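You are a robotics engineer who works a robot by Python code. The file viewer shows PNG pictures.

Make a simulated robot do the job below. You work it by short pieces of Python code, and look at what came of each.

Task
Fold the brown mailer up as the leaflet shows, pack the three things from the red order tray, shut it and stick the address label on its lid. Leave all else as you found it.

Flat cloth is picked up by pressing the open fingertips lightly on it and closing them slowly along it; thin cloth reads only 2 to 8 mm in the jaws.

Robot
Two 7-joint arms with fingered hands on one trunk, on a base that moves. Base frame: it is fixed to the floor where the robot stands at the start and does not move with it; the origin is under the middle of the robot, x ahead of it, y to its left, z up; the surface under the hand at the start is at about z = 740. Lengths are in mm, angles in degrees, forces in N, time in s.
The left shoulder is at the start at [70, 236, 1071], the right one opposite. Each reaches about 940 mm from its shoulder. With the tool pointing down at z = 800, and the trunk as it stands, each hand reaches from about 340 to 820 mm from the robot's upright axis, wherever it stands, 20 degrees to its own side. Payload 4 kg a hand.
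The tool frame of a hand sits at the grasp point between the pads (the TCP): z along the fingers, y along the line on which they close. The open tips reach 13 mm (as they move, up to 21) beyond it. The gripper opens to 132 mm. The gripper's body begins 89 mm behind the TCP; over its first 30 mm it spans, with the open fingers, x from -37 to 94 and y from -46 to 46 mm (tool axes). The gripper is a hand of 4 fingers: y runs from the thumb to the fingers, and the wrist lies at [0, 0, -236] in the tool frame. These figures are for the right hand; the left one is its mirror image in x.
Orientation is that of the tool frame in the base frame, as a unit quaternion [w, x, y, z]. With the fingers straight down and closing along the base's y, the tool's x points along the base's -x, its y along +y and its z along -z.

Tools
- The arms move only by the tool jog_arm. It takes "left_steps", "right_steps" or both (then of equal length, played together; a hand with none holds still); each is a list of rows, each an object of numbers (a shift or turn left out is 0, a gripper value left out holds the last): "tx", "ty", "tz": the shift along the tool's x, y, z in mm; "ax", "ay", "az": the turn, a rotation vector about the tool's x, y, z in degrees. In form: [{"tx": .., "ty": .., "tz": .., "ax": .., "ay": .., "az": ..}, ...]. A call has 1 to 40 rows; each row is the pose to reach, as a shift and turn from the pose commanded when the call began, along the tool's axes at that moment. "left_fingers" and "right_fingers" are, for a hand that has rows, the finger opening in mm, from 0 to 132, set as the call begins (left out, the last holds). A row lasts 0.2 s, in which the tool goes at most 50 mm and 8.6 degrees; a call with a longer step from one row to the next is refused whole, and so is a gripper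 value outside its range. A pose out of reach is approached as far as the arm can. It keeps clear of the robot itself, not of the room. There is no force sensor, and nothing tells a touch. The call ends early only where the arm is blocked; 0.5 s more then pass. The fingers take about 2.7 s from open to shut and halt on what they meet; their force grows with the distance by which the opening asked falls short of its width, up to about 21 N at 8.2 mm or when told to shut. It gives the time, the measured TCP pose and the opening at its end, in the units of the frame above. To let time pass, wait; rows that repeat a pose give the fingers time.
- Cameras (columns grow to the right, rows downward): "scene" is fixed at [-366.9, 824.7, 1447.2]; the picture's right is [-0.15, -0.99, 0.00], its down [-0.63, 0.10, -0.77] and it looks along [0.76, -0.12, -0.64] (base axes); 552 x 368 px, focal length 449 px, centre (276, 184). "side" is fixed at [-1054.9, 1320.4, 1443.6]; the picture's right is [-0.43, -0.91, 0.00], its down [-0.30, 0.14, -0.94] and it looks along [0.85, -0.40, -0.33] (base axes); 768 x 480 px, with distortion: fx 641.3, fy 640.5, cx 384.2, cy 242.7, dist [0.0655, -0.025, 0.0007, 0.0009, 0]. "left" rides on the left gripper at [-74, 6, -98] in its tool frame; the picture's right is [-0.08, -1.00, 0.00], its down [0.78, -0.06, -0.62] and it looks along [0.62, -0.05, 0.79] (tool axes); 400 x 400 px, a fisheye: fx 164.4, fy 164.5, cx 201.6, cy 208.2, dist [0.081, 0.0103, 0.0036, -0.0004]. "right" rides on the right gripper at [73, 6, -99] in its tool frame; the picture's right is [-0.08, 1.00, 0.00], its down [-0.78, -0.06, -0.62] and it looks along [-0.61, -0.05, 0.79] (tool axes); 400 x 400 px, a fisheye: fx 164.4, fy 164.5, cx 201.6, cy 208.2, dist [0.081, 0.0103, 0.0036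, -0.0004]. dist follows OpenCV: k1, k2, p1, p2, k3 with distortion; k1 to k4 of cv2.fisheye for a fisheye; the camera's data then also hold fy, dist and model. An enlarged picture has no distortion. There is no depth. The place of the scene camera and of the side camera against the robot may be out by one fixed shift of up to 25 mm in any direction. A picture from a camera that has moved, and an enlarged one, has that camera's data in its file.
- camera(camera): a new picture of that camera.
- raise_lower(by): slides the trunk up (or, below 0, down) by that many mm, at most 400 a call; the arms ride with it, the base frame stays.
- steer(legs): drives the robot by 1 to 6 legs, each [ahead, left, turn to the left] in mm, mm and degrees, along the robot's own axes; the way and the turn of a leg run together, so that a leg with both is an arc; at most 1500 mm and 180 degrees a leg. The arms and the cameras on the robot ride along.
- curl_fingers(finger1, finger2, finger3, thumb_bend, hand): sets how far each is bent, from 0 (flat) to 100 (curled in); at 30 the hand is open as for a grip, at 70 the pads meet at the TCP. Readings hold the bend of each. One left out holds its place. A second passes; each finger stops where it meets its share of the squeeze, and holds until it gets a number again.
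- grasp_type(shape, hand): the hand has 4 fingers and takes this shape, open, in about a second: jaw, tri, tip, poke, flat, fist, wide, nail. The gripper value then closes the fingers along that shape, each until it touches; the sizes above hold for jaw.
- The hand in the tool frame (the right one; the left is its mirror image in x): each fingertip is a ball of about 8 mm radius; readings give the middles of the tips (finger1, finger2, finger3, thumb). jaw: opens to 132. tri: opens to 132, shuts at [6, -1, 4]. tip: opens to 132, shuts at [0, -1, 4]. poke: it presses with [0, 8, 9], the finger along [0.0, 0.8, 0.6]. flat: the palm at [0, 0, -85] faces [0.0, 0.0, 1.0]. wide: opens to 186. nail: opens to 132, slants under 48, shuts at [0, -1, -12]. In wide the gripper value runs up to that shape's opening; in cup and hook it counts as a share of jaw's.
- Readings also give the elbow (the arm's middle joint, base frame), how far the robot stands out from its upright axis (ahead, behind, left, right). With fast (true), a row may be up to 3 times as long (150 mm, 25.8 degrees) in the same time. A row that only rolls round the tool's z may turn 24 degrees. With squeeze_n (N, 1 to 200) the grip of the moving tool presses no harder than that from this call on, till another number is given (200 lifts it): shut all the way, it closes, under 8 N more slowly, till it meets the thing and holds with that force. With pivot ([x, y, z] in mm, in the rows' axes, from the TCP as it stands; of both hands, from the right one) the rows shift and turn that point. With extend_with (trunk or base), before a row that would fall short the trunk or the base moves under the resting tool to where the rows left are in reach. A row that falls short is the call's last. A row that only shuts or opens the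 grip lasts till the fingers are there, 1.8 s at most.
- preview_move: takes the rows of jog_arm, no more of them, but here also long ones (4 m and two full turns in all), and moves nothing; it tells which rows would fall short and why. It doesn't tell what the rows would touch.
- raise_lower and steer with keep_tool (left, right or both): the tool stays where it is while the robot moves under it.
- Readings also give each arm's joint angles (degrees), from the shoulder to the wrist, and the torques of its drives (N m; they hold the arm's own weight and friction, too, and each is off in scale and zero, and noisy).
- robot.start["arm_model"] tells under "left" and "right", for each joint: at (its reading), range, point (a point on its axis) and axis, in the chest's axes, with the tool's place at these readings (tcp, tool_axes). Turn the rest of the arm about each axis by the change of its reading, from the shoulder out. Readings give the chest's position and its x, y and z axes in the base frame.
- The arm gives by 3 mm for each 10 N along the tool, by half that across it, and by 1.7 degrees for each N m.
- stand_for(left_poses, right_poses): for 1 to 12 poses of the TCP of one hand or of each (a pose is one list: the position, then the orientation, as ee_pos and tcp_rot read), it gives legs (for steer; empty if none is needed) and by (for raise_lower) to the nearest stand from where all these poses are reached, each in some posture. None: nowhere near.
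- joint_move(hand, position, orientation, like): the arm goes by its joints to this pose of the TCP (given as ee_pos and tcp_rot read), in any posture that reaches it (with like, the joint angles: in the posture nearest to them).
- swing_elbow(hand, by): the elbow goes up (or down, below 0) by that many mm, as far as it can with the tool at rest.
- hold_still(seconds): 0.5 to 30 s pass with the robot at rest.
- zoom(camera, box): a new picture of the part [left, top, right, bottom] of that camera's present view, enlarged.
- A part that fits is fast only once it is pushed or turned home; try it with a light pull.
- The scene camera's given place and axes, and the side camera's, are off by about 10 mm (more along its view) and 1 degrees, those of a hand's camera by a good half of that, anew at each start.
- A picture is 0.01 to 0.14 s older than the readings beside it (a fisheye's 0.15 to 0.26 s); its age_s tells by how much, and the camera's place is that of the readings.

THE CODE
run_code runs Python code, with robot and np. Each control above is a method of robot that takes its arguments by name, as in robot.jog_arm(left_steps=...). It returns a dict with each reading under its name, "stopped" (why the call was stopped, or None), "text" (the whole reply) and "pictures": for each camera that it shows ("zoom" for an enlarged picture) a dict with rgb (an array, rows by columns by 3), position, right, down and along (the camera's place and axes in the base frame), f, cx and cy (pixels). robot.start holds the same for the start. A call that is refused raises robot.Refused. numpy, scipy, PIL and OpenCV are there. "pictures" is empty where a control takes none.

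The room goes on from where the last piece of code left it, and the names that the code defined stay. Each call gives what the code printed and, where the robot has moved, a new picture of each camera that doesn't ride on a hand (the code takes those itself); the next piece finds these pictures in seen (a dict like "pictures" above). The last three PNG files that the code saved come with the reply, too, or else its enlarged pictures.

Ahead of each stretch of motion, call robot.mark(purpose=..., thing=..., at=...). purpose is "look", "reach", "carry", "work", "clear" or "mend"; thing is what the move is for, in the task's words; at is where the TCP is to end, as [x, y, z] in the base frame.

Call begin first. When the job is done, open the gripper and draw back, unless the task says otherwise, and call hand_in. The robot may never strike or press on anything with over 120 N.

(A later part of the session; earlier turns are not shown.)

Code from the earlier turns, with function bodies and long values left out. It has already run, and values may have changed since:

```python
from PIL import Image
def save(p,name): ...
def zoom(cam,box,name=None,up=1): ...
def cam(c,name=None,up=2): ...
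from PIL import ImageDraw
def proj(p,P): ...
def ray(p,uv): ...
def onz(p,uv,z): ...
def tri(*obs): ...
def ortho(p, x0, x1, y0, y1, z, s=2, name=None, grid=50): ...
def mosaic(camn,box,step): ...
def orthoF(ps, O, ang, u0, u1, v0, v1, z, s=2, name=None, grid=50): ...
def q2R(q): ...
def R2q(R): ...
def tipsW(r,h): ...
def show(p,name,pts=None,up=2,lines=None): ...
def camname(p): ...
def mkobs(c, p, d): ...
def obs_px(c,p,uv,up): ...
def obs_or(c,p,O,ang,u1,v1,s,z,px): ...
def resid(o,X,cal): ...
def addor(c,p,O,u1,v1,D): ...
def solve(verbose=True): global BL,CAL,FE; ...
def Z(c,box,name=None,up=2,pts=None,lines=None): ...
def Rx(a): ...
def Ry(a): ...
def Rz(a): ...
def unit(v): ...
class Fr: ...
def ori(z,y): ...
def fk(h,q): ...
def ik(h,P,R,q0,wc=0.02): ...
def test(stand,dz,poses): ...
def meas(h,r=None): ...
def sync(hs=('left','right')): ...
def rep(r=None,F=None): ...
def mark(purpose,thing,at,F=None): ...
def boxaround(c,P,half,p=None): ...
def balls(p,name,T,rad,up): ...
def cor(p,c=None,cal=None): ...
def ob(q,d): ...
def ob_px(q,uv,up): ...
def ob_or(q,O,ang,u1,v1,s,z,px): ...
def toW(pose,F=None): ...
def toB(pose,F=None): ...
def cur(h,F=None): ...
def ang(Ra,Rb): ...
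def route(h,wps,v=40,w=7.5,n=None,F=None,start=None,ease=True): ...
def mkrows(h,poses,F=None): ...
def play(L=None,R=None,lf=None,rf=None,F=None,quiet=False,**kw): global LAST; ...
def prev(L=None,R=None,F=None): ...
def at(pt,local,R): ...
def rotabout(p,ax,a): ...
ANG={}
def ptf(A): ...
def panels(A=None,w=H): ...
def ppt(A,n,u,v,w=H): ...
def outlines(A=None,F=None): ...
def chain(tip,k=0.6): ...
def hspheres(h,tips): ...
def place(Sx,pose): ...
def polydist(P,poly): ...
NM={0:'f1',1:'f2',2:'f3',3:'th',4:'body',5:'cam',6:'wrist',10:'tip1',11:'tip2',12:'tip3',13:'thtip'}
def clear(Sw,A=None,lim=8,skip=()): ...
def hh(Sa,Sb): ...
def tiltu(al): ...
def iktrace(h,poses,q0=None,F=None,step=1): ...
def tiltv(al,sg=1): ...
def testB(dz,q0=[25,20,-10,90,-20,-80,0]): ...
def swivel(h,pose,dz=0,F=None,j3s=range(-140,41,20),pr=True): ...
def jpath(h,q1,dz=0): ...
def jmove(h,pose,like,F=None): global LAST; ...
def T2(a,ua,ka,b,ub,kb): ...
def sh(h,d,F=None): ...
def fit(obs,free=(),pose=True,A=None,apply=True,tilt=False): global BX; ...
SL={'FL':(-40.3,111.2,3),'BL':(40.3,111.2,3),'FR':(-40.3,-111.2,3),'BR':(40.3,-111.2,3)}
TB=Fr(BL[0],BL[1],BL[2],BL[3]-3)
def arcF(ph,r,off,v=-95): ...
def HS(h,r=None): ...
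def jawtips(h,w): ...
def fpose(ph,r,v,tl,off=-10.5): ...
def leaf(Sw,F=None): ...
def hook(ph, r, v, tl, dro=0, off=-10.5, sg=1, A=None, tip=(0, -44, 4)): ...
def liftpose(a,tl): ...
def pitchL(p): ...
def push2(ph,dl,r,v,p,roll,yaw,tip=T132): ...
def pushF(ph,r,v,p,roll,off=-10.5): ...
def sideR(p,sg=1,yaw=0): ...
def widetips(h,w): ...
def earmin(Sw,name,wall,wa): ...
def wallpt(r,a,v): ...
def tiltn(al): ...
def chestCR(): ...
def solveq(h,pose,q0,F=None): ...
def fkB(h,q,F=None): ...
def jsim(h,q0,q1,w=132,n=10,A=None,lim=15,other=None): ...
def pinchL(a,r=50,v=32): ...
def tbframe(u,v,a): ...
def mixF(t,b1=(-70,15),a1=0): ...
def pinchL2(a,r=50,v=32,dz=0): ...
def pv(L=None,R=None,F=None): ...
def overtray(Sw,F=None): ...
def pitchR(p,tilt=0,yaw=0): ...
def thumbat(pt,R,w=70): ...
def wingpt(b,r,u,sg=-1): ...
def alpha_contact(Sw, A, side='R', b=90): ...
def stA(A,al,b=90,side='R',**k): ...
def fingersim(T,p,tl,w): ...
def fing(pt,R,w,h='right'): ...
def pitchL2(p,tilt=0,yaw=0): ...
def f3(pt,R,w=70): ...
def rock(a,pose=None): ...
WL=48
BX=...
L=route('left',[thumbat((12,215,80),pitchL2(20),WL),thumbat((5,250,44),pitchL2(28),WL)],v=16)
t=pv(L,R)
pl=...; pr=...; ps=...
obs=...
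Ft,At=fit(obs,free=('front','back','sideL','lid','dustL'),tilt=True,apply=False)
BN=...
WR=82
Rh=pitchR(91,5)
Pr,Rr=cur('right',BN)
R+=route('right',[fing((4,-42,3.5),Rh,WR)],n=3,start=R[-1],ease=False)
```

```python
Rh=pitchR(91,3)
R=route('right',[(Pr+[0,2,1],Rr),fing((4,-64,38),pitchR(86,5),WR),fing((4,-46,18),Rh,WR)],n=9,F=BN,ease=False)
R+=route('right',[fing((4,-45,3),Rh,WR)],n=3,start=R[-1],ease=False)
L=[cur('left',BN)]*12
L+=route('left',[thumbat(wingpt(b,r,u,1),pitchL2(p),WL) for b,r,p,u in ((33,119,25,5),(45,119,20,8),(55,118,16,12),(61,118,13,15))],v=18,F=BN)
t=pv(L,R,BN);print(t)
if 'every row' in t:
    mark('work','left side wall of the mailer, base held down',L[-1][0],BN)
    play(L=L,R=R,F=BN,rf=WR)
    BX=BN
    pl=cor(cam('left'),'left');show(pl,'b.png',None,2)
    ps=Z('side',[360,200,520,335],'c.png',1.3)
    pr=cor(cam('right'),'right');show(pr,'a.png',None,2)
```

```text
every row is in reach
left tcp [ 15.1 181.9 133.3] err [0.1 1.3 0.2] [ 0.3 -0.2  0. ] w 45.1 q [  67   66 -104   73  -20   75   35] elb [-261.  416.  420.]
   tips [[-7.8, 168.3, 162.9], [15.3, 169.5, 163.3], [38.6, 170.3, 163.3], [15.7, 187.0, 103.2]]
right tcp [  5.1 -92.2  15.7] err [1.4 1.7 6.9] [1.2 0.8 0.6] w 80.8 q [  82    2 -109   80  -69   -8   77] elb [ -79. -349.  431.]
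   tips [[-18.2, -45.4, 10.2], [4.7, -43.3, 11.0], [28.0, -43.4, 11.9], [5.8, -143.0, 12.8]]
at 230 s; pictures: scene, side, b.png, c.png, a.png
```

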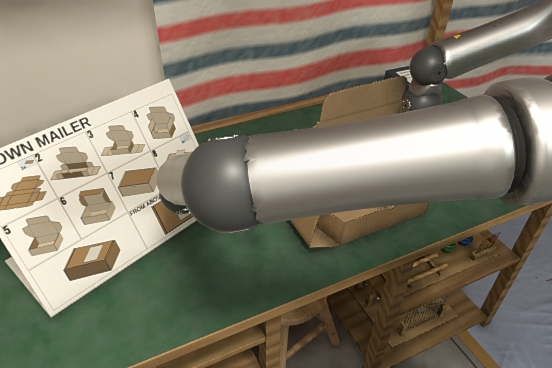

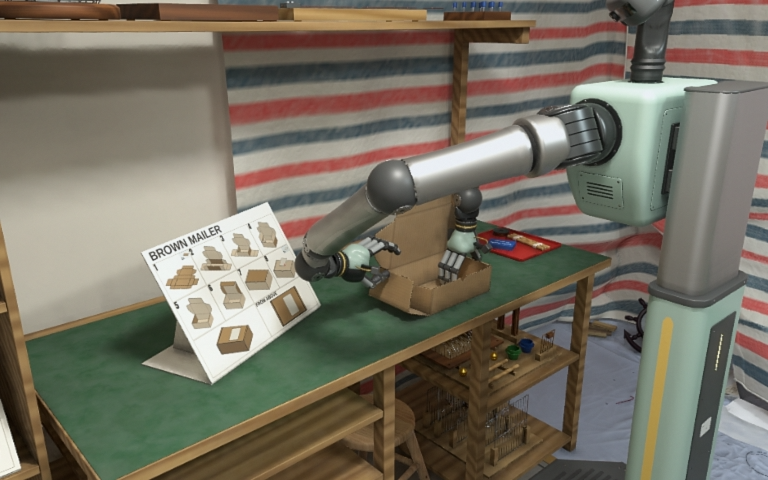

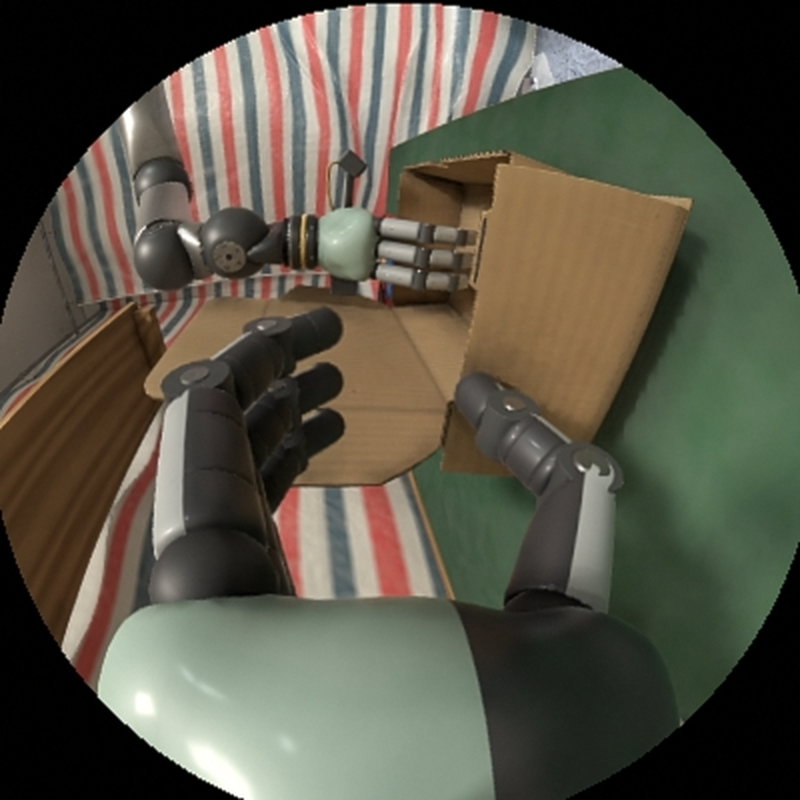

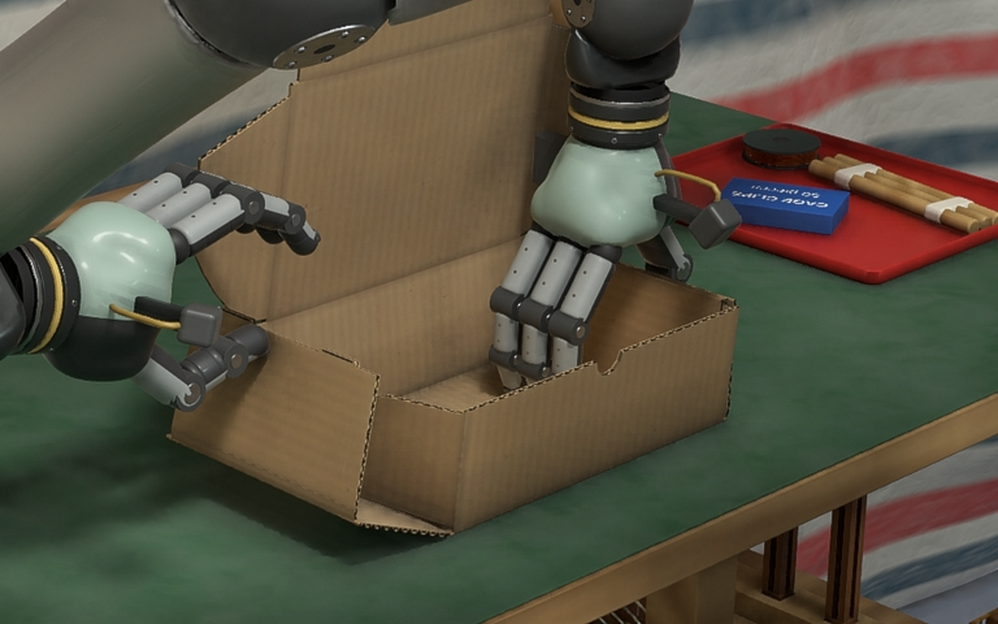

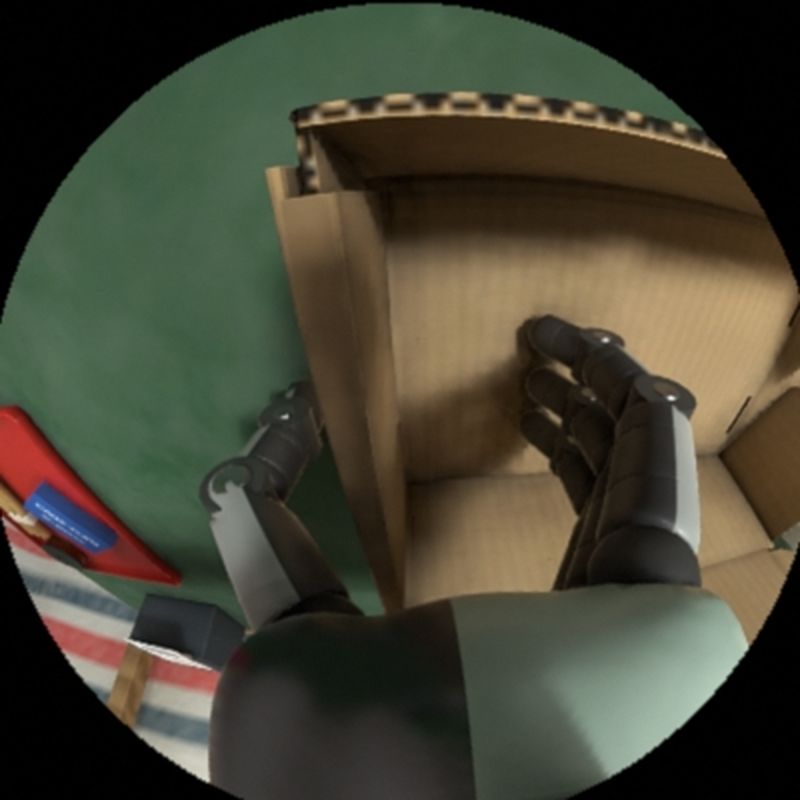

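```python
ps2=Z('side',[385,275,445,320],'c.png',1.3)
pr2=Z('right',[120,40,260,300],'a.png',1.8)
pc2=Z('scene',[280,190,380,260],'b.png',1.3)
obs=[(ps,(466,411),1.3,'front',(-149.5,115,1.5)),(ps,(453,531),1.3,'base',(-77,118,2)),(ps,(727,418),1.3,'base',(-77.4,-119,1)),(ps,(740,307),1.3,'front',(-149.5,-115,1.5)),(ps,(199,163),1.3,'dustL',(270,172,1.5)),(ps,(292,85),1.3,'lid',(297,106,1.5)),
(ps,(356,523),1.3,'sideL',(-77.4,192.2,1)),(ps,(167,437),1.3,'sideL',(77.4,192.2,1)),(ps,(378,375),1.3,'innerL',(-70.3,271.4,1.5)),
(pr,(295,112),2,'front',(-149.5,-115,1.5)),(pl,(497,166),2,'innerL',(-70.3,271.4,0)),(pl,(691,199),2,'sideL',(-77.4,192.2,1)),(pl,(442,470),2,'innerL',(70.3,271.4,0))]
ANG.update(sideL=25,spineL=38,innerL=38)
fit(obs,free=('front','back','sideL','innerL','lid'));rep()
```

```text
res [2.2 3.1 1.3 1.5 2.4 1.7 2.5 1.5 0.8 1.8 1.4 1.5 0.8]
box in table frame [-47.1  59.8   0. ] 0.3  {'front': 83.2, 'back': 98.6, 'sideL': 24.1, 'innerL': 45.4, 'lid': -8.1}
left tcp [ 12.3 179.  133.3] err [0.1 1.3 0.2] [ 0.3 -0.2  0. ] w 45.1 q [  67   66 -104   73  -20   75   35] elb [-265.  412.  420.]
   tips [[-10.5, 165.3, 162.9], [12.6, 166.6, 163.3], [35.8, 167.5, 163.3], [12.8, 184.0, 103.2]]
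right tcp [  3.7 -95.2  15.7] err [1.4 1.7 6.9] [1.2 0.8 0.6] w 80.8 q [  82    2 -109   80  -69   -8   77] elb [ -79. -353.  431.]
   tips [[-19.9, -48.5, 10.2], [3.1, -46.3, 11.0], [26.4, -46.3, 11.9], [4.7, -146.0, 12.8]]
at 230 s; pictures: c.png, a.png, b.png
```

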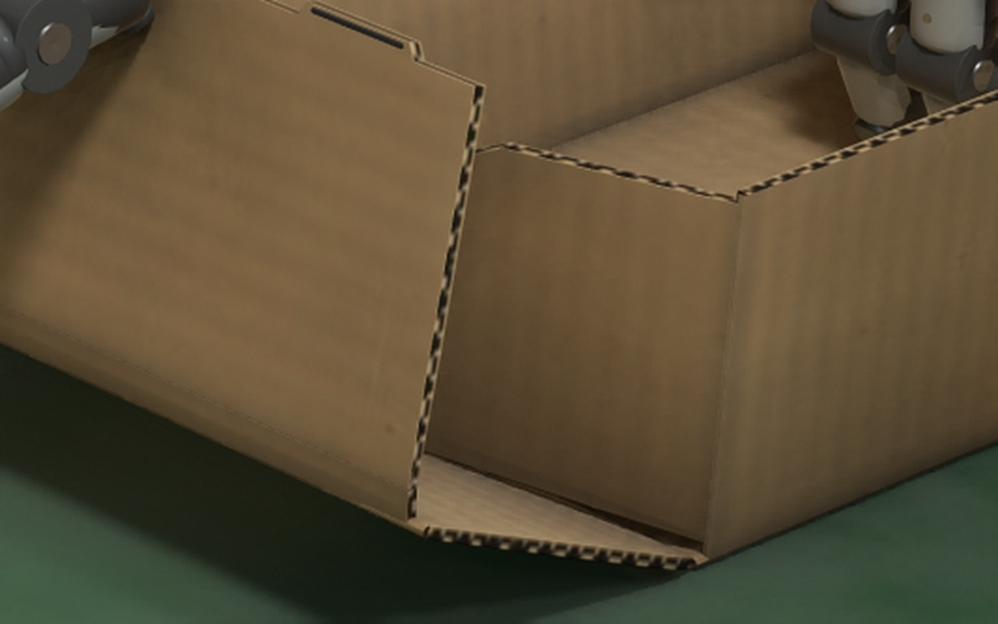

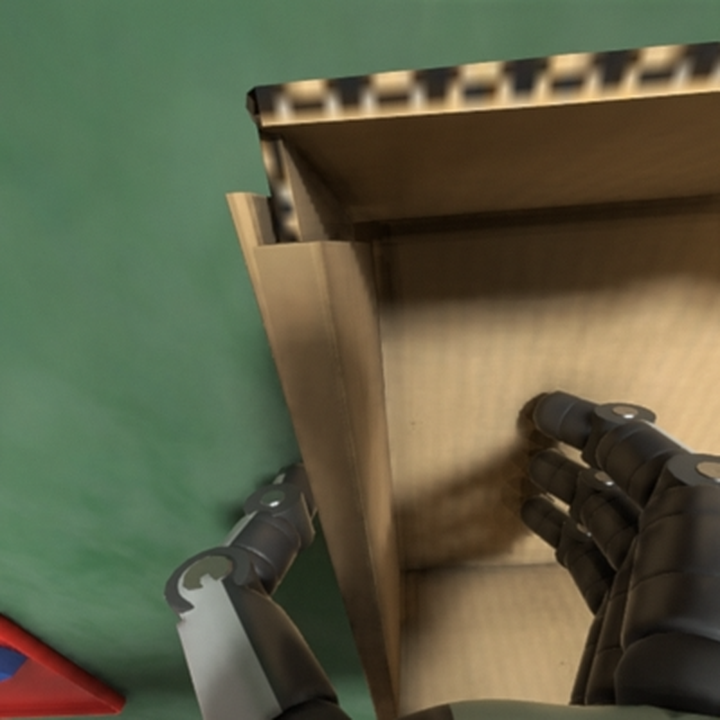

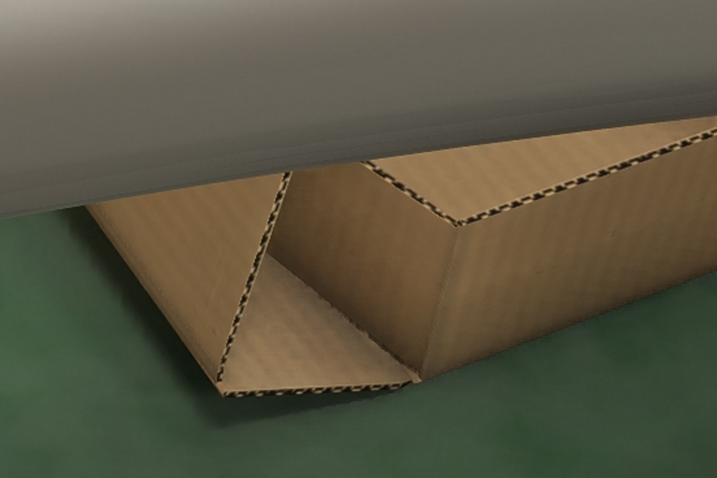

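```python
ANG.update(back=83.5,lid=15,front=83.2)
WL=60
SxL=hspheres('left',jawtips('left',WL))
def stL(b,al,e,**k): return dict(ANG,sideL=b,spineL=al/2,innerL=al/2,earFL=e,earBL=e,**k)
plan=[((6,194,88),24,24,72,72),((2,202,64),42,24,58,72),((0,204,42),58,23,48,72),((0,198,27),66,23,50,86),((0,193,36),70,29,50,94),((0,186,48),74,38,50,100),((0,180,64),66,46,52,84),((0,170,88),52,55,55,86),((0,140,108),38,70,56,88),((0,104,110),30,86,55,90),((4,124,96),28,88,47,90),((8,131,74),28,88,45,90),((8,129.5,58),34,89,52,90)]
for T,p,b,al,e in plan:
    Sw=place(SxL,thumbat(T,pitchL2(p),WL));A_=stL(b,al,e)
    d=clear(Sw,A_,lim=9)
    inn=panels(A_)['innerL']
    dd=[(NM[int(k)],round(float((polydist(Sw[Sw[:,4]==k][:,:3],inn)-Sw[Sw[:,4]==k][:,3]-1.5).min()),1)) for k in (1,11,3,13,4)]
    print(T,p,'tip',Sw[Sw[:,4]==11][0,:3].round(0),'end',inn[1].round(0),d,dd)
```

```text
(6, 194, 88) 24 tip [  6. 162. 158.] end [ 70. 181. 110.] {'innerL': ('thtip', -0.3)} [('f2', 49.4), ('tip2', 43.1), ('th', 9.2), ('thtip', -0.3), ('body', 91.4)]
(2, 202, 64) 42 tip [  2. 149. 121.] end [ 70. 200. 109.] {'innerL': ('thtip', -2.1)} [('f2', 42.7), ('tip2', 42.4), ('th', 7.6), ('thtip', -2.1), ('body', 61.8)]
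(0, 204, 42) 58 tip [  0. 138.  82.] end [ 70. 214. 104.] {'earFL': ('tip1', 3.4), 'earBL': ('tip3', 3.5), 'spineL': ('thtip', 4.3), 'innerL': ('thtip', -0.2)} [('f2', 42.3), ('tip2', 55.9), ('th', 7.1), ('thtip', -0.2), ('body', 30.7)]
(0, 198, 27) 66 tip [  0. 127.  58.] end [ 70. 212. 105.] {'earFL': ('f1', -4.6), 'earBL': ('f3', -4.6), 'sideL': ('thtip', 1.7), 'spineL': ('thtip', 0.6), 'innerL': ('thtip', 0.7)} [('f2', 37.7), ('tip2', 58.1), ('th', 1.3), ('thtip', 0.7), ('body', 11.7)]
(0, 193, 36) 70 tip [  0. 120.  62.] end [ 70. 201. 114.] {'earFL': ('f1', -3.8), 'earBL': ('f3', -3.8), 'sideL': ('thtip', -0.2), 'spineL': ('thtip', -1.4), 'innerL': ('thtip', -1.2)} [('f2', 37.4), ('tip2', 59.8), ('th', 2.2), ('thtip', -1.2), ('body', 12.5)]
(0, 186, 48) 74 tip [  0. 111.  68.] end [ 70. 182. 126.] {'earFL': ('tip1', -2.2), 'earBL': ('tip3', -2.3), 'sideL': ('thtip', -0.9), 'spineL': ('thtip', -2.3), 'innerL': ('thtip', -2.2)} [('f2', 33.0), ('tip2', 59.2), ('th', 3.7), ('thtip', -2.2), ('body', 15.6)]
(0, 180, 64) 66 tip [  0. 109.  95.] end [ 70. 161. 133.] {'sideL': ('thtip', 3.4), 'spineL': ('thtip', -1.6), 'innerL': ('thtip', -1.7)} [('f2', 26.2), ('tip2', 48.0), ('th', 7.5), ('thtip', -1.7), ('body', 35.1)]
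(0, 170, 88) 52 tip [  0. 108. 135.] end [ 70. 137. 137.] {'innerL': ('thtip', 4.2)} [('f2', 18.5), ('tip2', 18.8), ('th', 14.2), ('thtip', 4.2), ('body', 70.5)]
(0, 140, 108) 38 tip [  0.  91. 168.] end [ 70. 100. 137.] {'innerL': ('thtip', 5.3)} [('f2', 32.1), ('tip2', 23.3), ('th', 13.5), ('thtip', 5.3), ('body', 103.4)]
(0, 104, 110) 30 tip [  0.  64. 177.] end [ 70.  64. 127.] {'innerL': ('thtip', 1.2)} [('f2', 48.9), ('tip2', 39.7), ('th', 6.2), ('thtip', 1.2), ('body', 98.8)]
(4, 124, 96) 28 tip [  4.  87. 164.] end [ 70.  67. 133.] {'spineL': ('thtip', 4.8), 'innerL': ('thtip', 3.7)} [('f2', 37.1), ('tip2', 27.1), ('th', 9.6), ('thtip', 3.7), ('body', 103.3)]
(8, 131, 74) 28 tip [  8.  94. 142.] end [ 70.  69. 135.] {'earBL': ('thtip', 8.1), 'sideL': ('thtip', 0.2), 'spineL': ('thtip', 0.3), 'innerL': ('thtip', 4.7)} [('f2', 22.9), ('tip2', 13.5), ('th', 14.2), ('thtip', 4.7), ('body', 96.2)]
(8, 129.5, 58) 34 tip [  8.  85. 122.] end [ 70.  60. 128.] {'earBL': ('thtip', 4.7), 'sideL': ('thtip', 0.3), 'innerL': ('tip1', 1.9)} [('f2', 11.4), ('tip2', 1.9), ('th', 22.7), ('thtip', 16.8), ('body', 86.5)]
at 230 s; pictures: none, as the robot has not moved
```

```python
wp=[((6,198,88),24),((2,211,64),41),((0,219,40),53),((0,218,19),58)]
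L=route('left',[thumbat(T,pitchL2(p),WL) for T,p in wp],v=18,w=7)
wp=[((0,205,17),59),((0,197,22),64),((0,192,35),72),((0,186,48),77)]
L+=route('left',[thumbat(T,pitchL2(p),WL) for T,p in wp],v=8,w=4,start=L[-1])
t=pv(L,None);print(t,len(L))
if 'every row' in t:
    mark('mend','left ears pushed in, side wall raised past them',L[-1][0])
    play(L=L,lf=WL)
    pl=cor(cam('left'),'left');show(pl,'b.png',None,2)
    ps=Z('side',[360,200,520,335],'c.png',1.3)
    pr=cor(cam('right'),'right');show(pr,'a.png',None,2)
```

```text
every row is in reach 18
left tcp [  0.7 149.7  61. ] err [0.7 1.3 0.3] [ 0.   0.1 -0. ] w 57.9 q [  97   56 -122  104  -54    6   47] elb [-201.  375.  495.]
   tips [[-21.8, 112.5, 64.6], [0.6, 111.5, 64.7], [23.9, 111.4, 64.1], [0.8, 185.5, 48.1]]
right tcp [  3.1 -91.5  15.3] err [0.8 5.4 6.5] [1.6 0.6 0.2] w 82.9 q [  82    2 -109   81  -69   -7   79] elb [ -78. -353.  431.]
   tips [[-20.1, -44.6, 10.0], [2.0, -40.1, 10.8], [26.1, -42.7, 11.8], [3.9, -142.3, 12.1]]
at 234 s; pictures: scene, side, b.png, c.png, a.png
```

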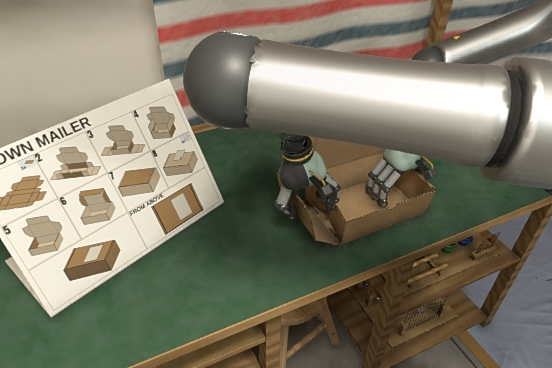

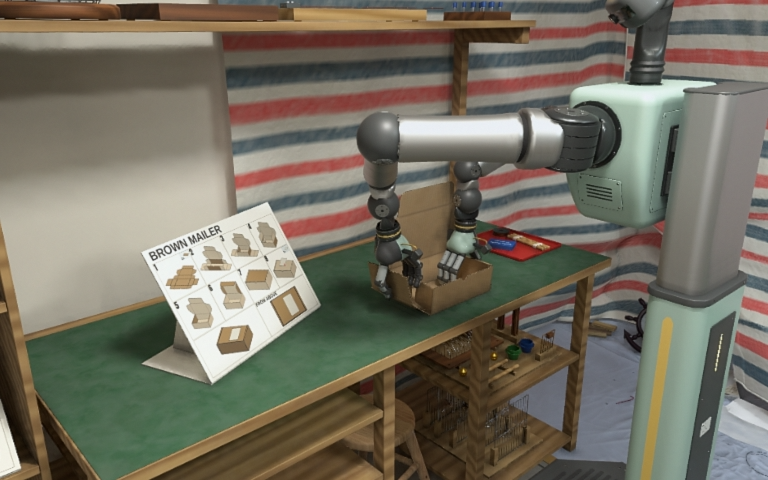

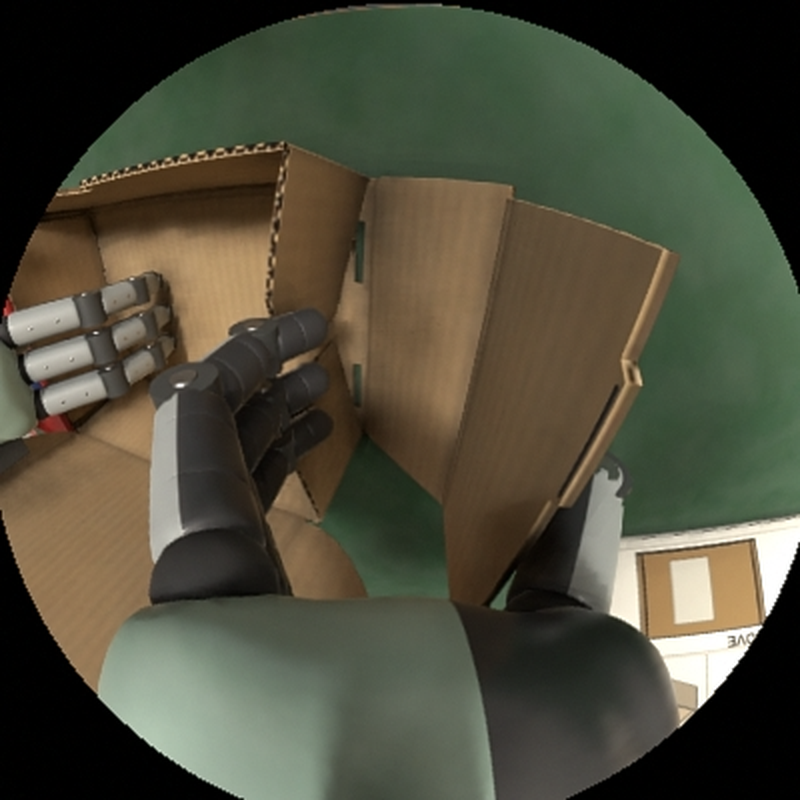

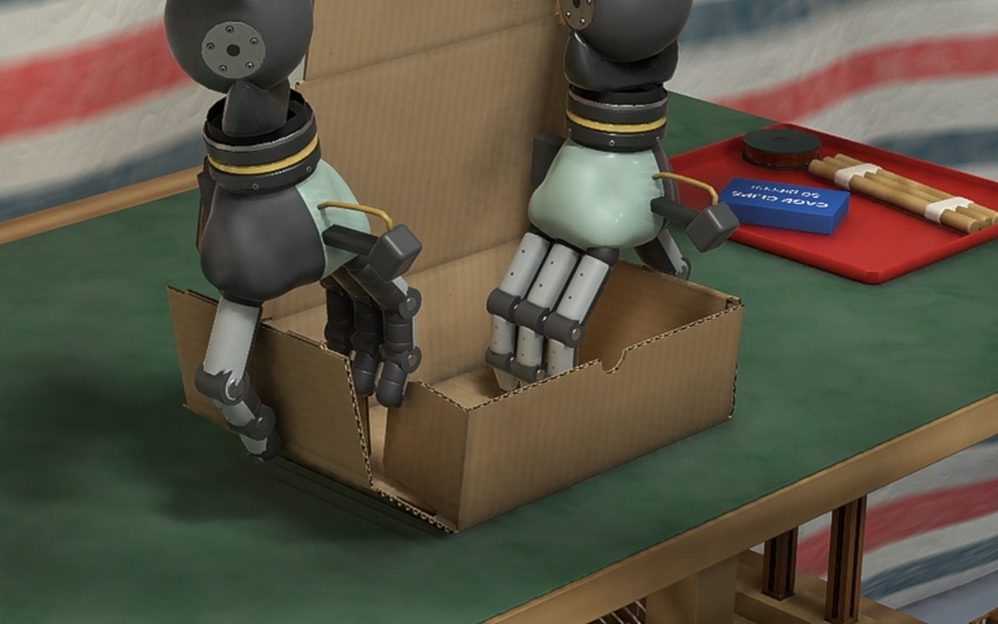

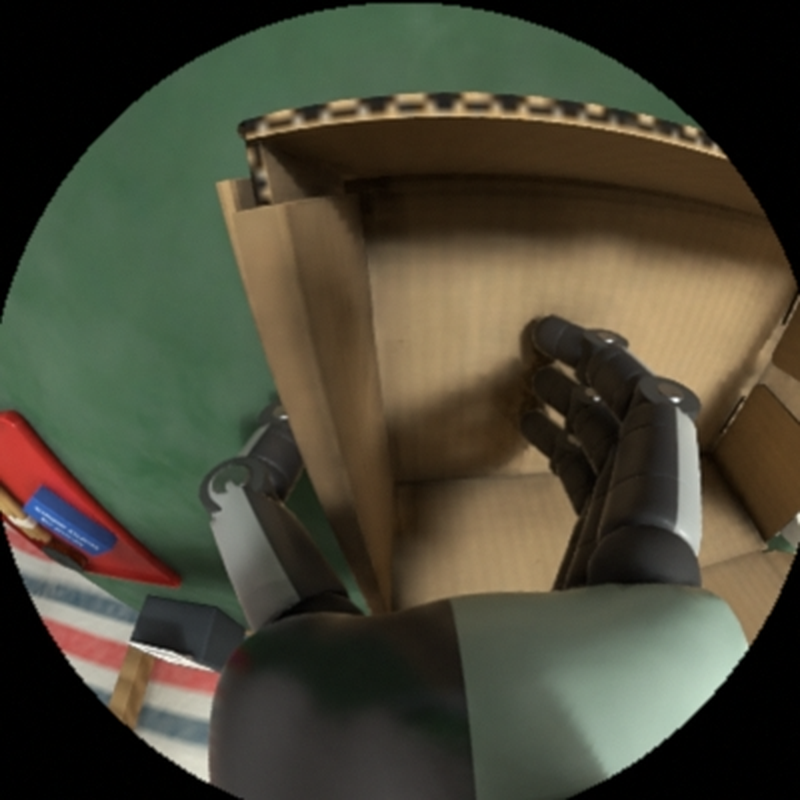

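```python
a=Z('side',[360,200,520,335],'c.png',1.3)
pl=cor(cam('left'),'left'); show(pl,'b.png',None,2)
pr=cor(cam('right'),'right'); show(pr,'a.png',None,2)
rep()
```

```text
left tcp [  0.7 149.7  61. ] err [0.7 1.3 0.3] [ 0.   0.1 -0. ] w 57.9 q [  97   56 -122  104  -54    6   47] elb [-201.  375.  495.]
   tips [[-21.8, 112.5, 64.6], [0.6, 111.5, 64.7], [23.9, 111.4, 64.1], [0.8, 185.5, 48.1]]
right tcp [  3.1 -91.5  15.3] err [0.8 5.4 6.5] [1.6 0.6 0.2] w 82.9 q [  82    2 -109   81  -69   -7   79] elb [ -78. -353.  431.]
   tips [[-20.1, -44.6, 10.0], [2.0, -40.1, 10.8], [26.1, -42.7, 11.8], [3.9, -142.3, 12.1]]
at 234 s; pictures: c.png, b.png, a.png
```

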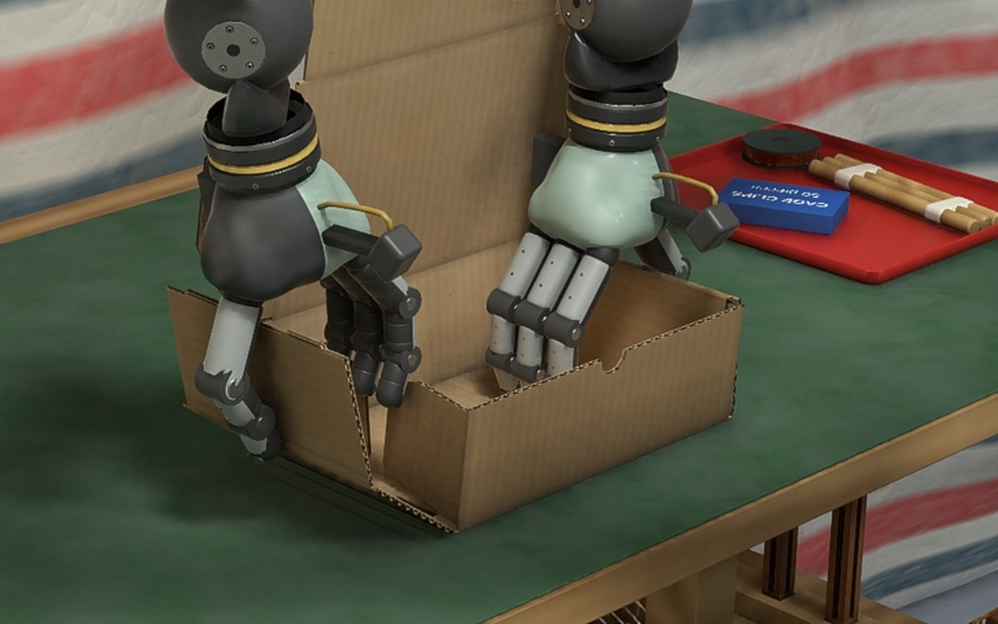

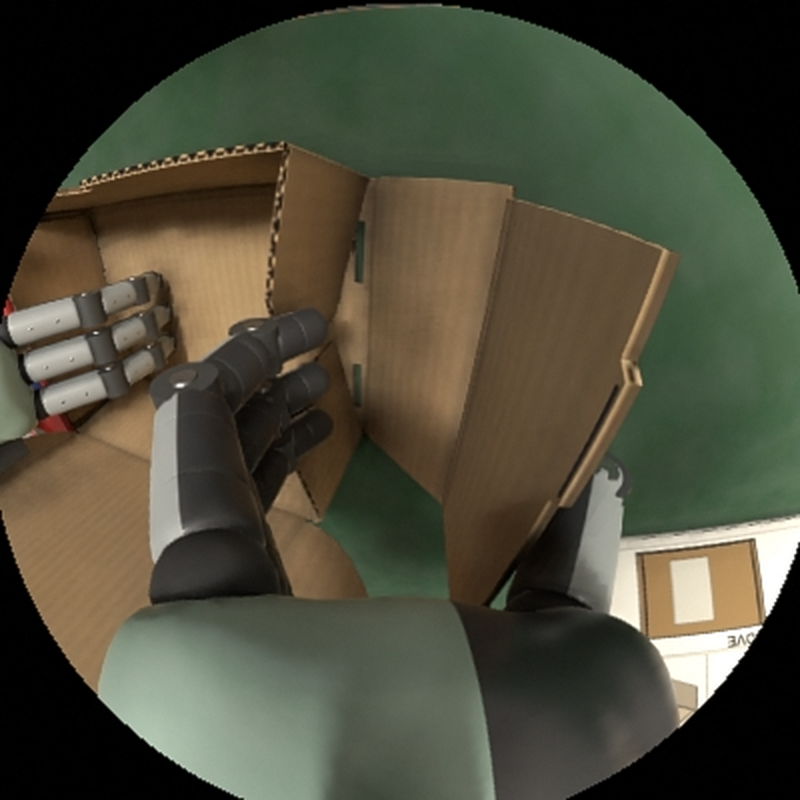

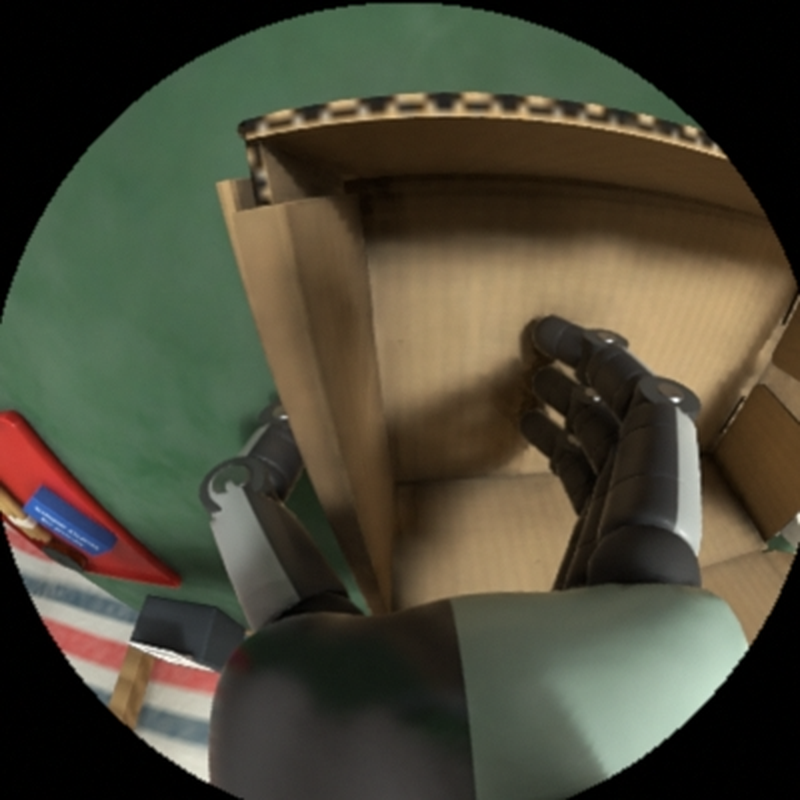

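```python
def sect(frames,name,vr=(40,330),wr=(-10,330),sc=1.5,cols=4,ax=(1,2)):
    W=int((vr[1]-vr[0])*sc);Hh=int((wr[1]-wr[0])*sc);rows=(len(frames)+cols-1)//cols
    im=Image.new('RGB',(W*cols,Hh*rows),'white')
    for k,(Sw,A,txt) in enumerate(frames):
        t=Image.new('RGB',(W,Hh),'white');d=ImageDraw.Draw(t)
        X=lambda p:((p[ax[0]]-vr[0])*sc,Hh-(p[ax[1]]-wr[0])*sc)
        for n,poly in panels(A).items():
            d.line([X(p) for p in np.vstack([poly,poly[:1]])],fill=(150,90,20) if n[:4] in('side','spin','inne') else (200,200,200),width=2)
        for s in Sw:
            x,y=X(s);r=s[3]*sc;d.ellipse([x-r,y-r,x+r,y+r],outline=(255,0,0) if s[4] in(3,13) else (0,0,255) if s[4] in (0,1,2,10,11,12) else (0,150,0))
        d.text((4,4),txt,fill='black');d.rectangle([0,0,W-1,Hh-1],outline='gray')
        im.paste(t,((k%cols)*W,(k//cols)*Hh))
    im.save(name)
wp=[((0,186,48),77,36,50),((0,180,64),66,48,50),((0,170,88),52,62,50),((0,140,108),38,80,50),((0,104,110),30,90,55),((4,124,96),28,90,40),((8,131,74),28,90,60),((8,129.5,58),34,90,75)]
fr=[]
for T_,p_,b_,al_ in wp:
    Sw=place(SxL,thumbat(T_,pitchL2(p_),WL));A=stL(b_,al_,90);fr.append((Sw,A,str((T_,p_,b_,al_))));print(T_,p_,clear(Sw,A,6))
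sect(fr,'a.png')
```

```text
(0, 186, 48) 77 {'earFL': ('tip1', -5.3), 'earBL': ('tip3', -5.3), 'sideL': ('thtip', -2.0), 'spineL': ('thtip', -4.9), 'innerL': ('thtip', -4.9)}
(0, 180, 64) 66 {'sideL': ('thtip', 3.9), 'spineL': ('thtip', 0.0), 'innerL': ('thtip', 0.0)}
(0, 170, 88) 52 {}
(0, 140, 108) 38 {}
(0, 104, 110) 30 {}
(4, 124, 96) 28 {'spineL': ('thtip', 5.8), 'innerL': ('thtip', 5.0)}
(8, 131, 74) 28 {'sideL': ('thtip', 2.7), 'spineL': ('thtip', 2.9)}
(8, 129.5, 58) 34 {'earBL': ('thtip', 4.7), 'sideL': ('thtip', 1.2)}
at 234 s; pictures: a.png
```

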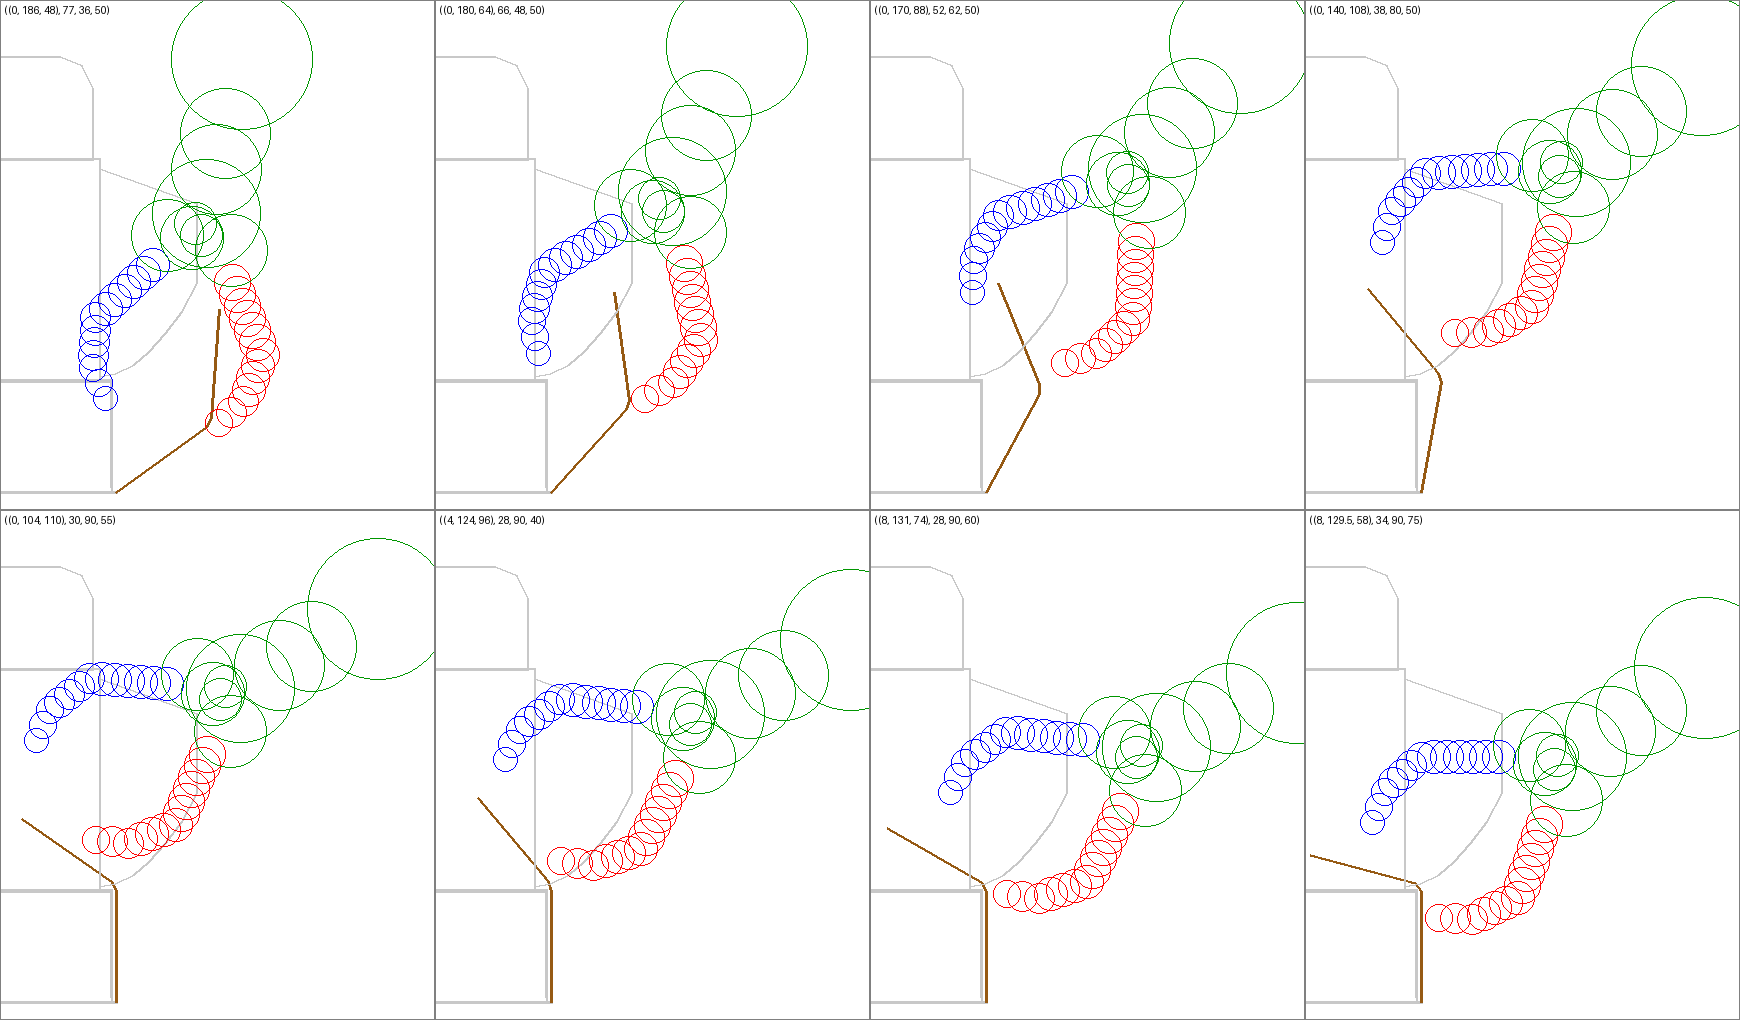

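```python
A=stL(36,48,100)
a=Z('side',[360,200,520,335],'c.png',1.6,lines=outlines(A))
show(pl,'b.png',[BX.w(p) for p in SL.values()],2.5,outlines(A))
show(pr,'a.png',[BX.w(p) for p in SL.values()],2.5,outlines(A))
```

```text
at 234 s; pictures: c.png, b.png, a.png
```

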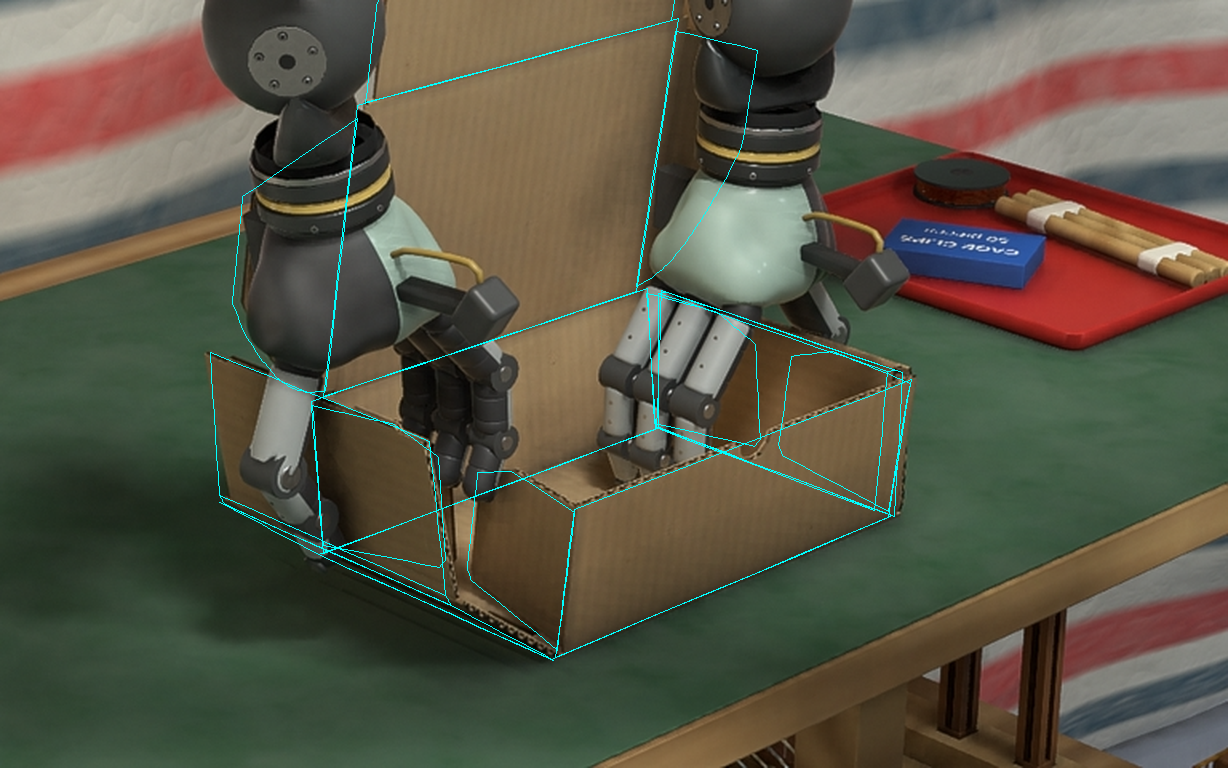

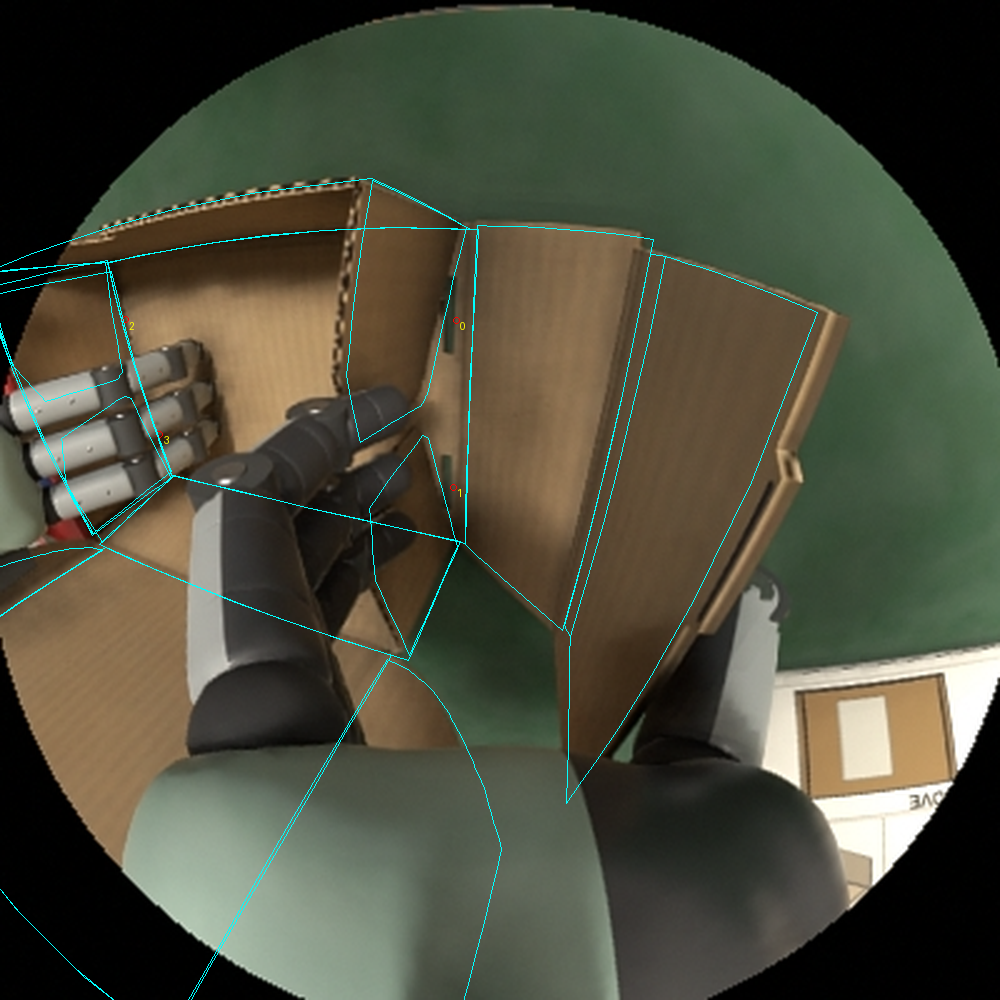

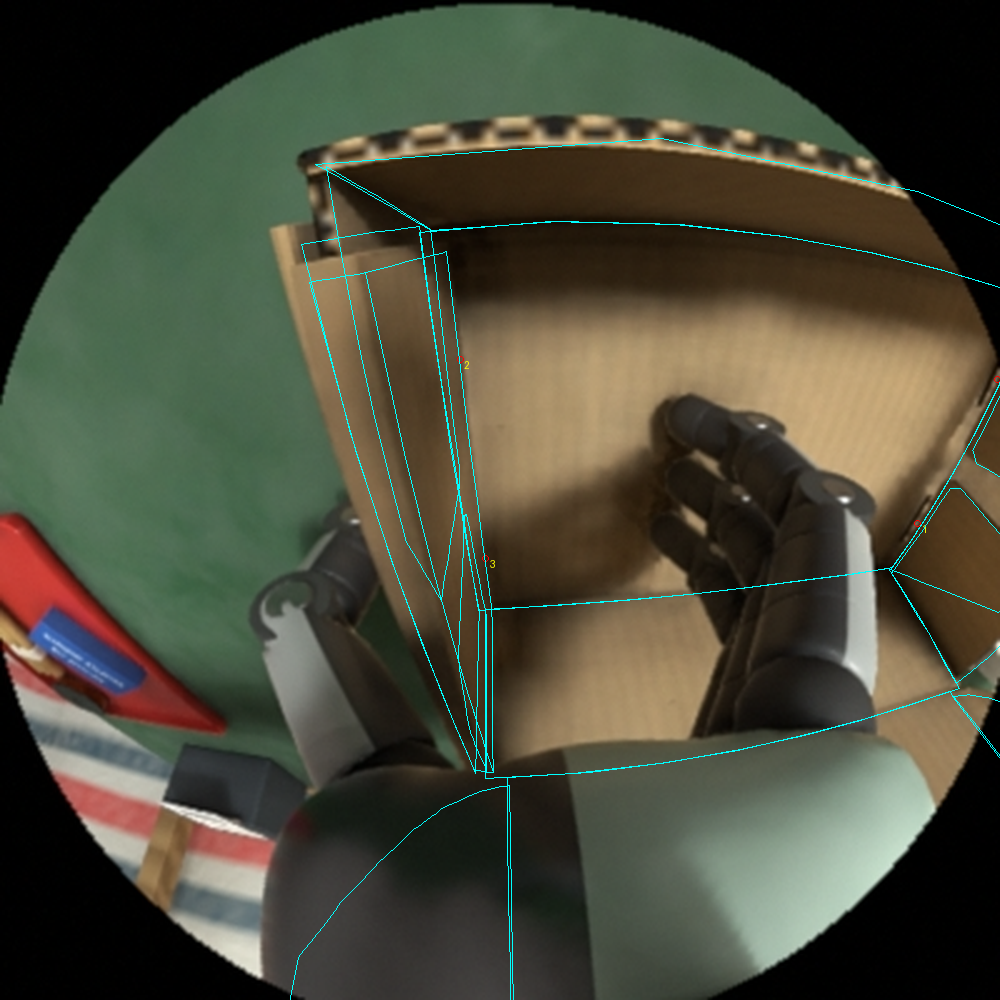

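```python
A0=stL(36,48,100)
obs=[(a,(574,506),1.6,'front',(-150,114.5,1.5)),(a,(913,375),1.6,'front',(-150,-114.5,1.5)),(a,(561,655),1.6,'base',(-77,116,0.5)),(a,(903,513),1.6,'base',(-77,-116,0.5)),
(pl,(641,233),2.5,'sideL',(-77.4,192.2,1.5)),(pl,(556,630),2.5,'sideL',(77.4,192.2,3)),(pl,(360,183),2.5,'front',(-150,114.5,1.5)),(pl,(455,541),2.5,'base',(76,117,3)),
(pl,(838,314),2.5,'innerL',(-70.3,271.4,1.5)),(pr,(307,158),2.5,'front',(-150,-114.5,1.5)),(a,(207,353),1.6,'innerL',(70.3,271.4,1.5))]
F_,a_=fit(obs,free=('front','sideL','innerL'),A=A0,apply=False)
BX=F_
WP1=[thumbat(T_,pitchL2(p_),WL) for T_,p_ in [((0,180,64),66),((0,170,88),52),((0,140,108),38),((0,104,110),30)]]
L=route('left',WP1,v=22,w=5);print(len(L),pv(L))
WP2=[thumbat(T_,pitchL2(p_),WL) for T_,p_ in [((4,124,96),28),((8,131,74),28),((8,129.5,58),34)]]
L2=route('left',WP1+WP2,v=22,w=5);print(len(L2),pv(L2))
rep()
```

```text
res [1.  1.6 2.1 3.6 0.9 1.5 0.9 0.9 0.  1.6 1.1]
box in table frame [-48.9  56.6   0. ] -0.11  {'front': 85.3, 'sideL': 36.1, 'innerL': 19.6}
11 every row is in reach
15 every row is in reach
left tcp [  1.5 152.9  61. ] err [0.7 1.3 0.3] [ 0.   0.1 -0. ] w 57.9 q [  97   56 -122  104  -54    6   47] elb [-202.  376.  495.]
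   tips [[-20.8, 115.6, 64.6], [1.6, 114.7, 64.7], [24.9, 114.8, 64.1], [1.3, 188.7, 48.1]]
right tcp [  5.6 -88.3  15.3] err [0.8 5.4 6.5] [1.5 0.6 0.2] w 82.9 q [  82    2 -109   81  -69   -7   79] elb [ -73. -351.  431.]
   tips [[-18.0, -41.6, 10.0], [4.1, -36.9, 10.8], [28.3, -39.3, 11.8], [6.8, -139.0, 12.1]]
at 234 s; pictures: scene, side
```

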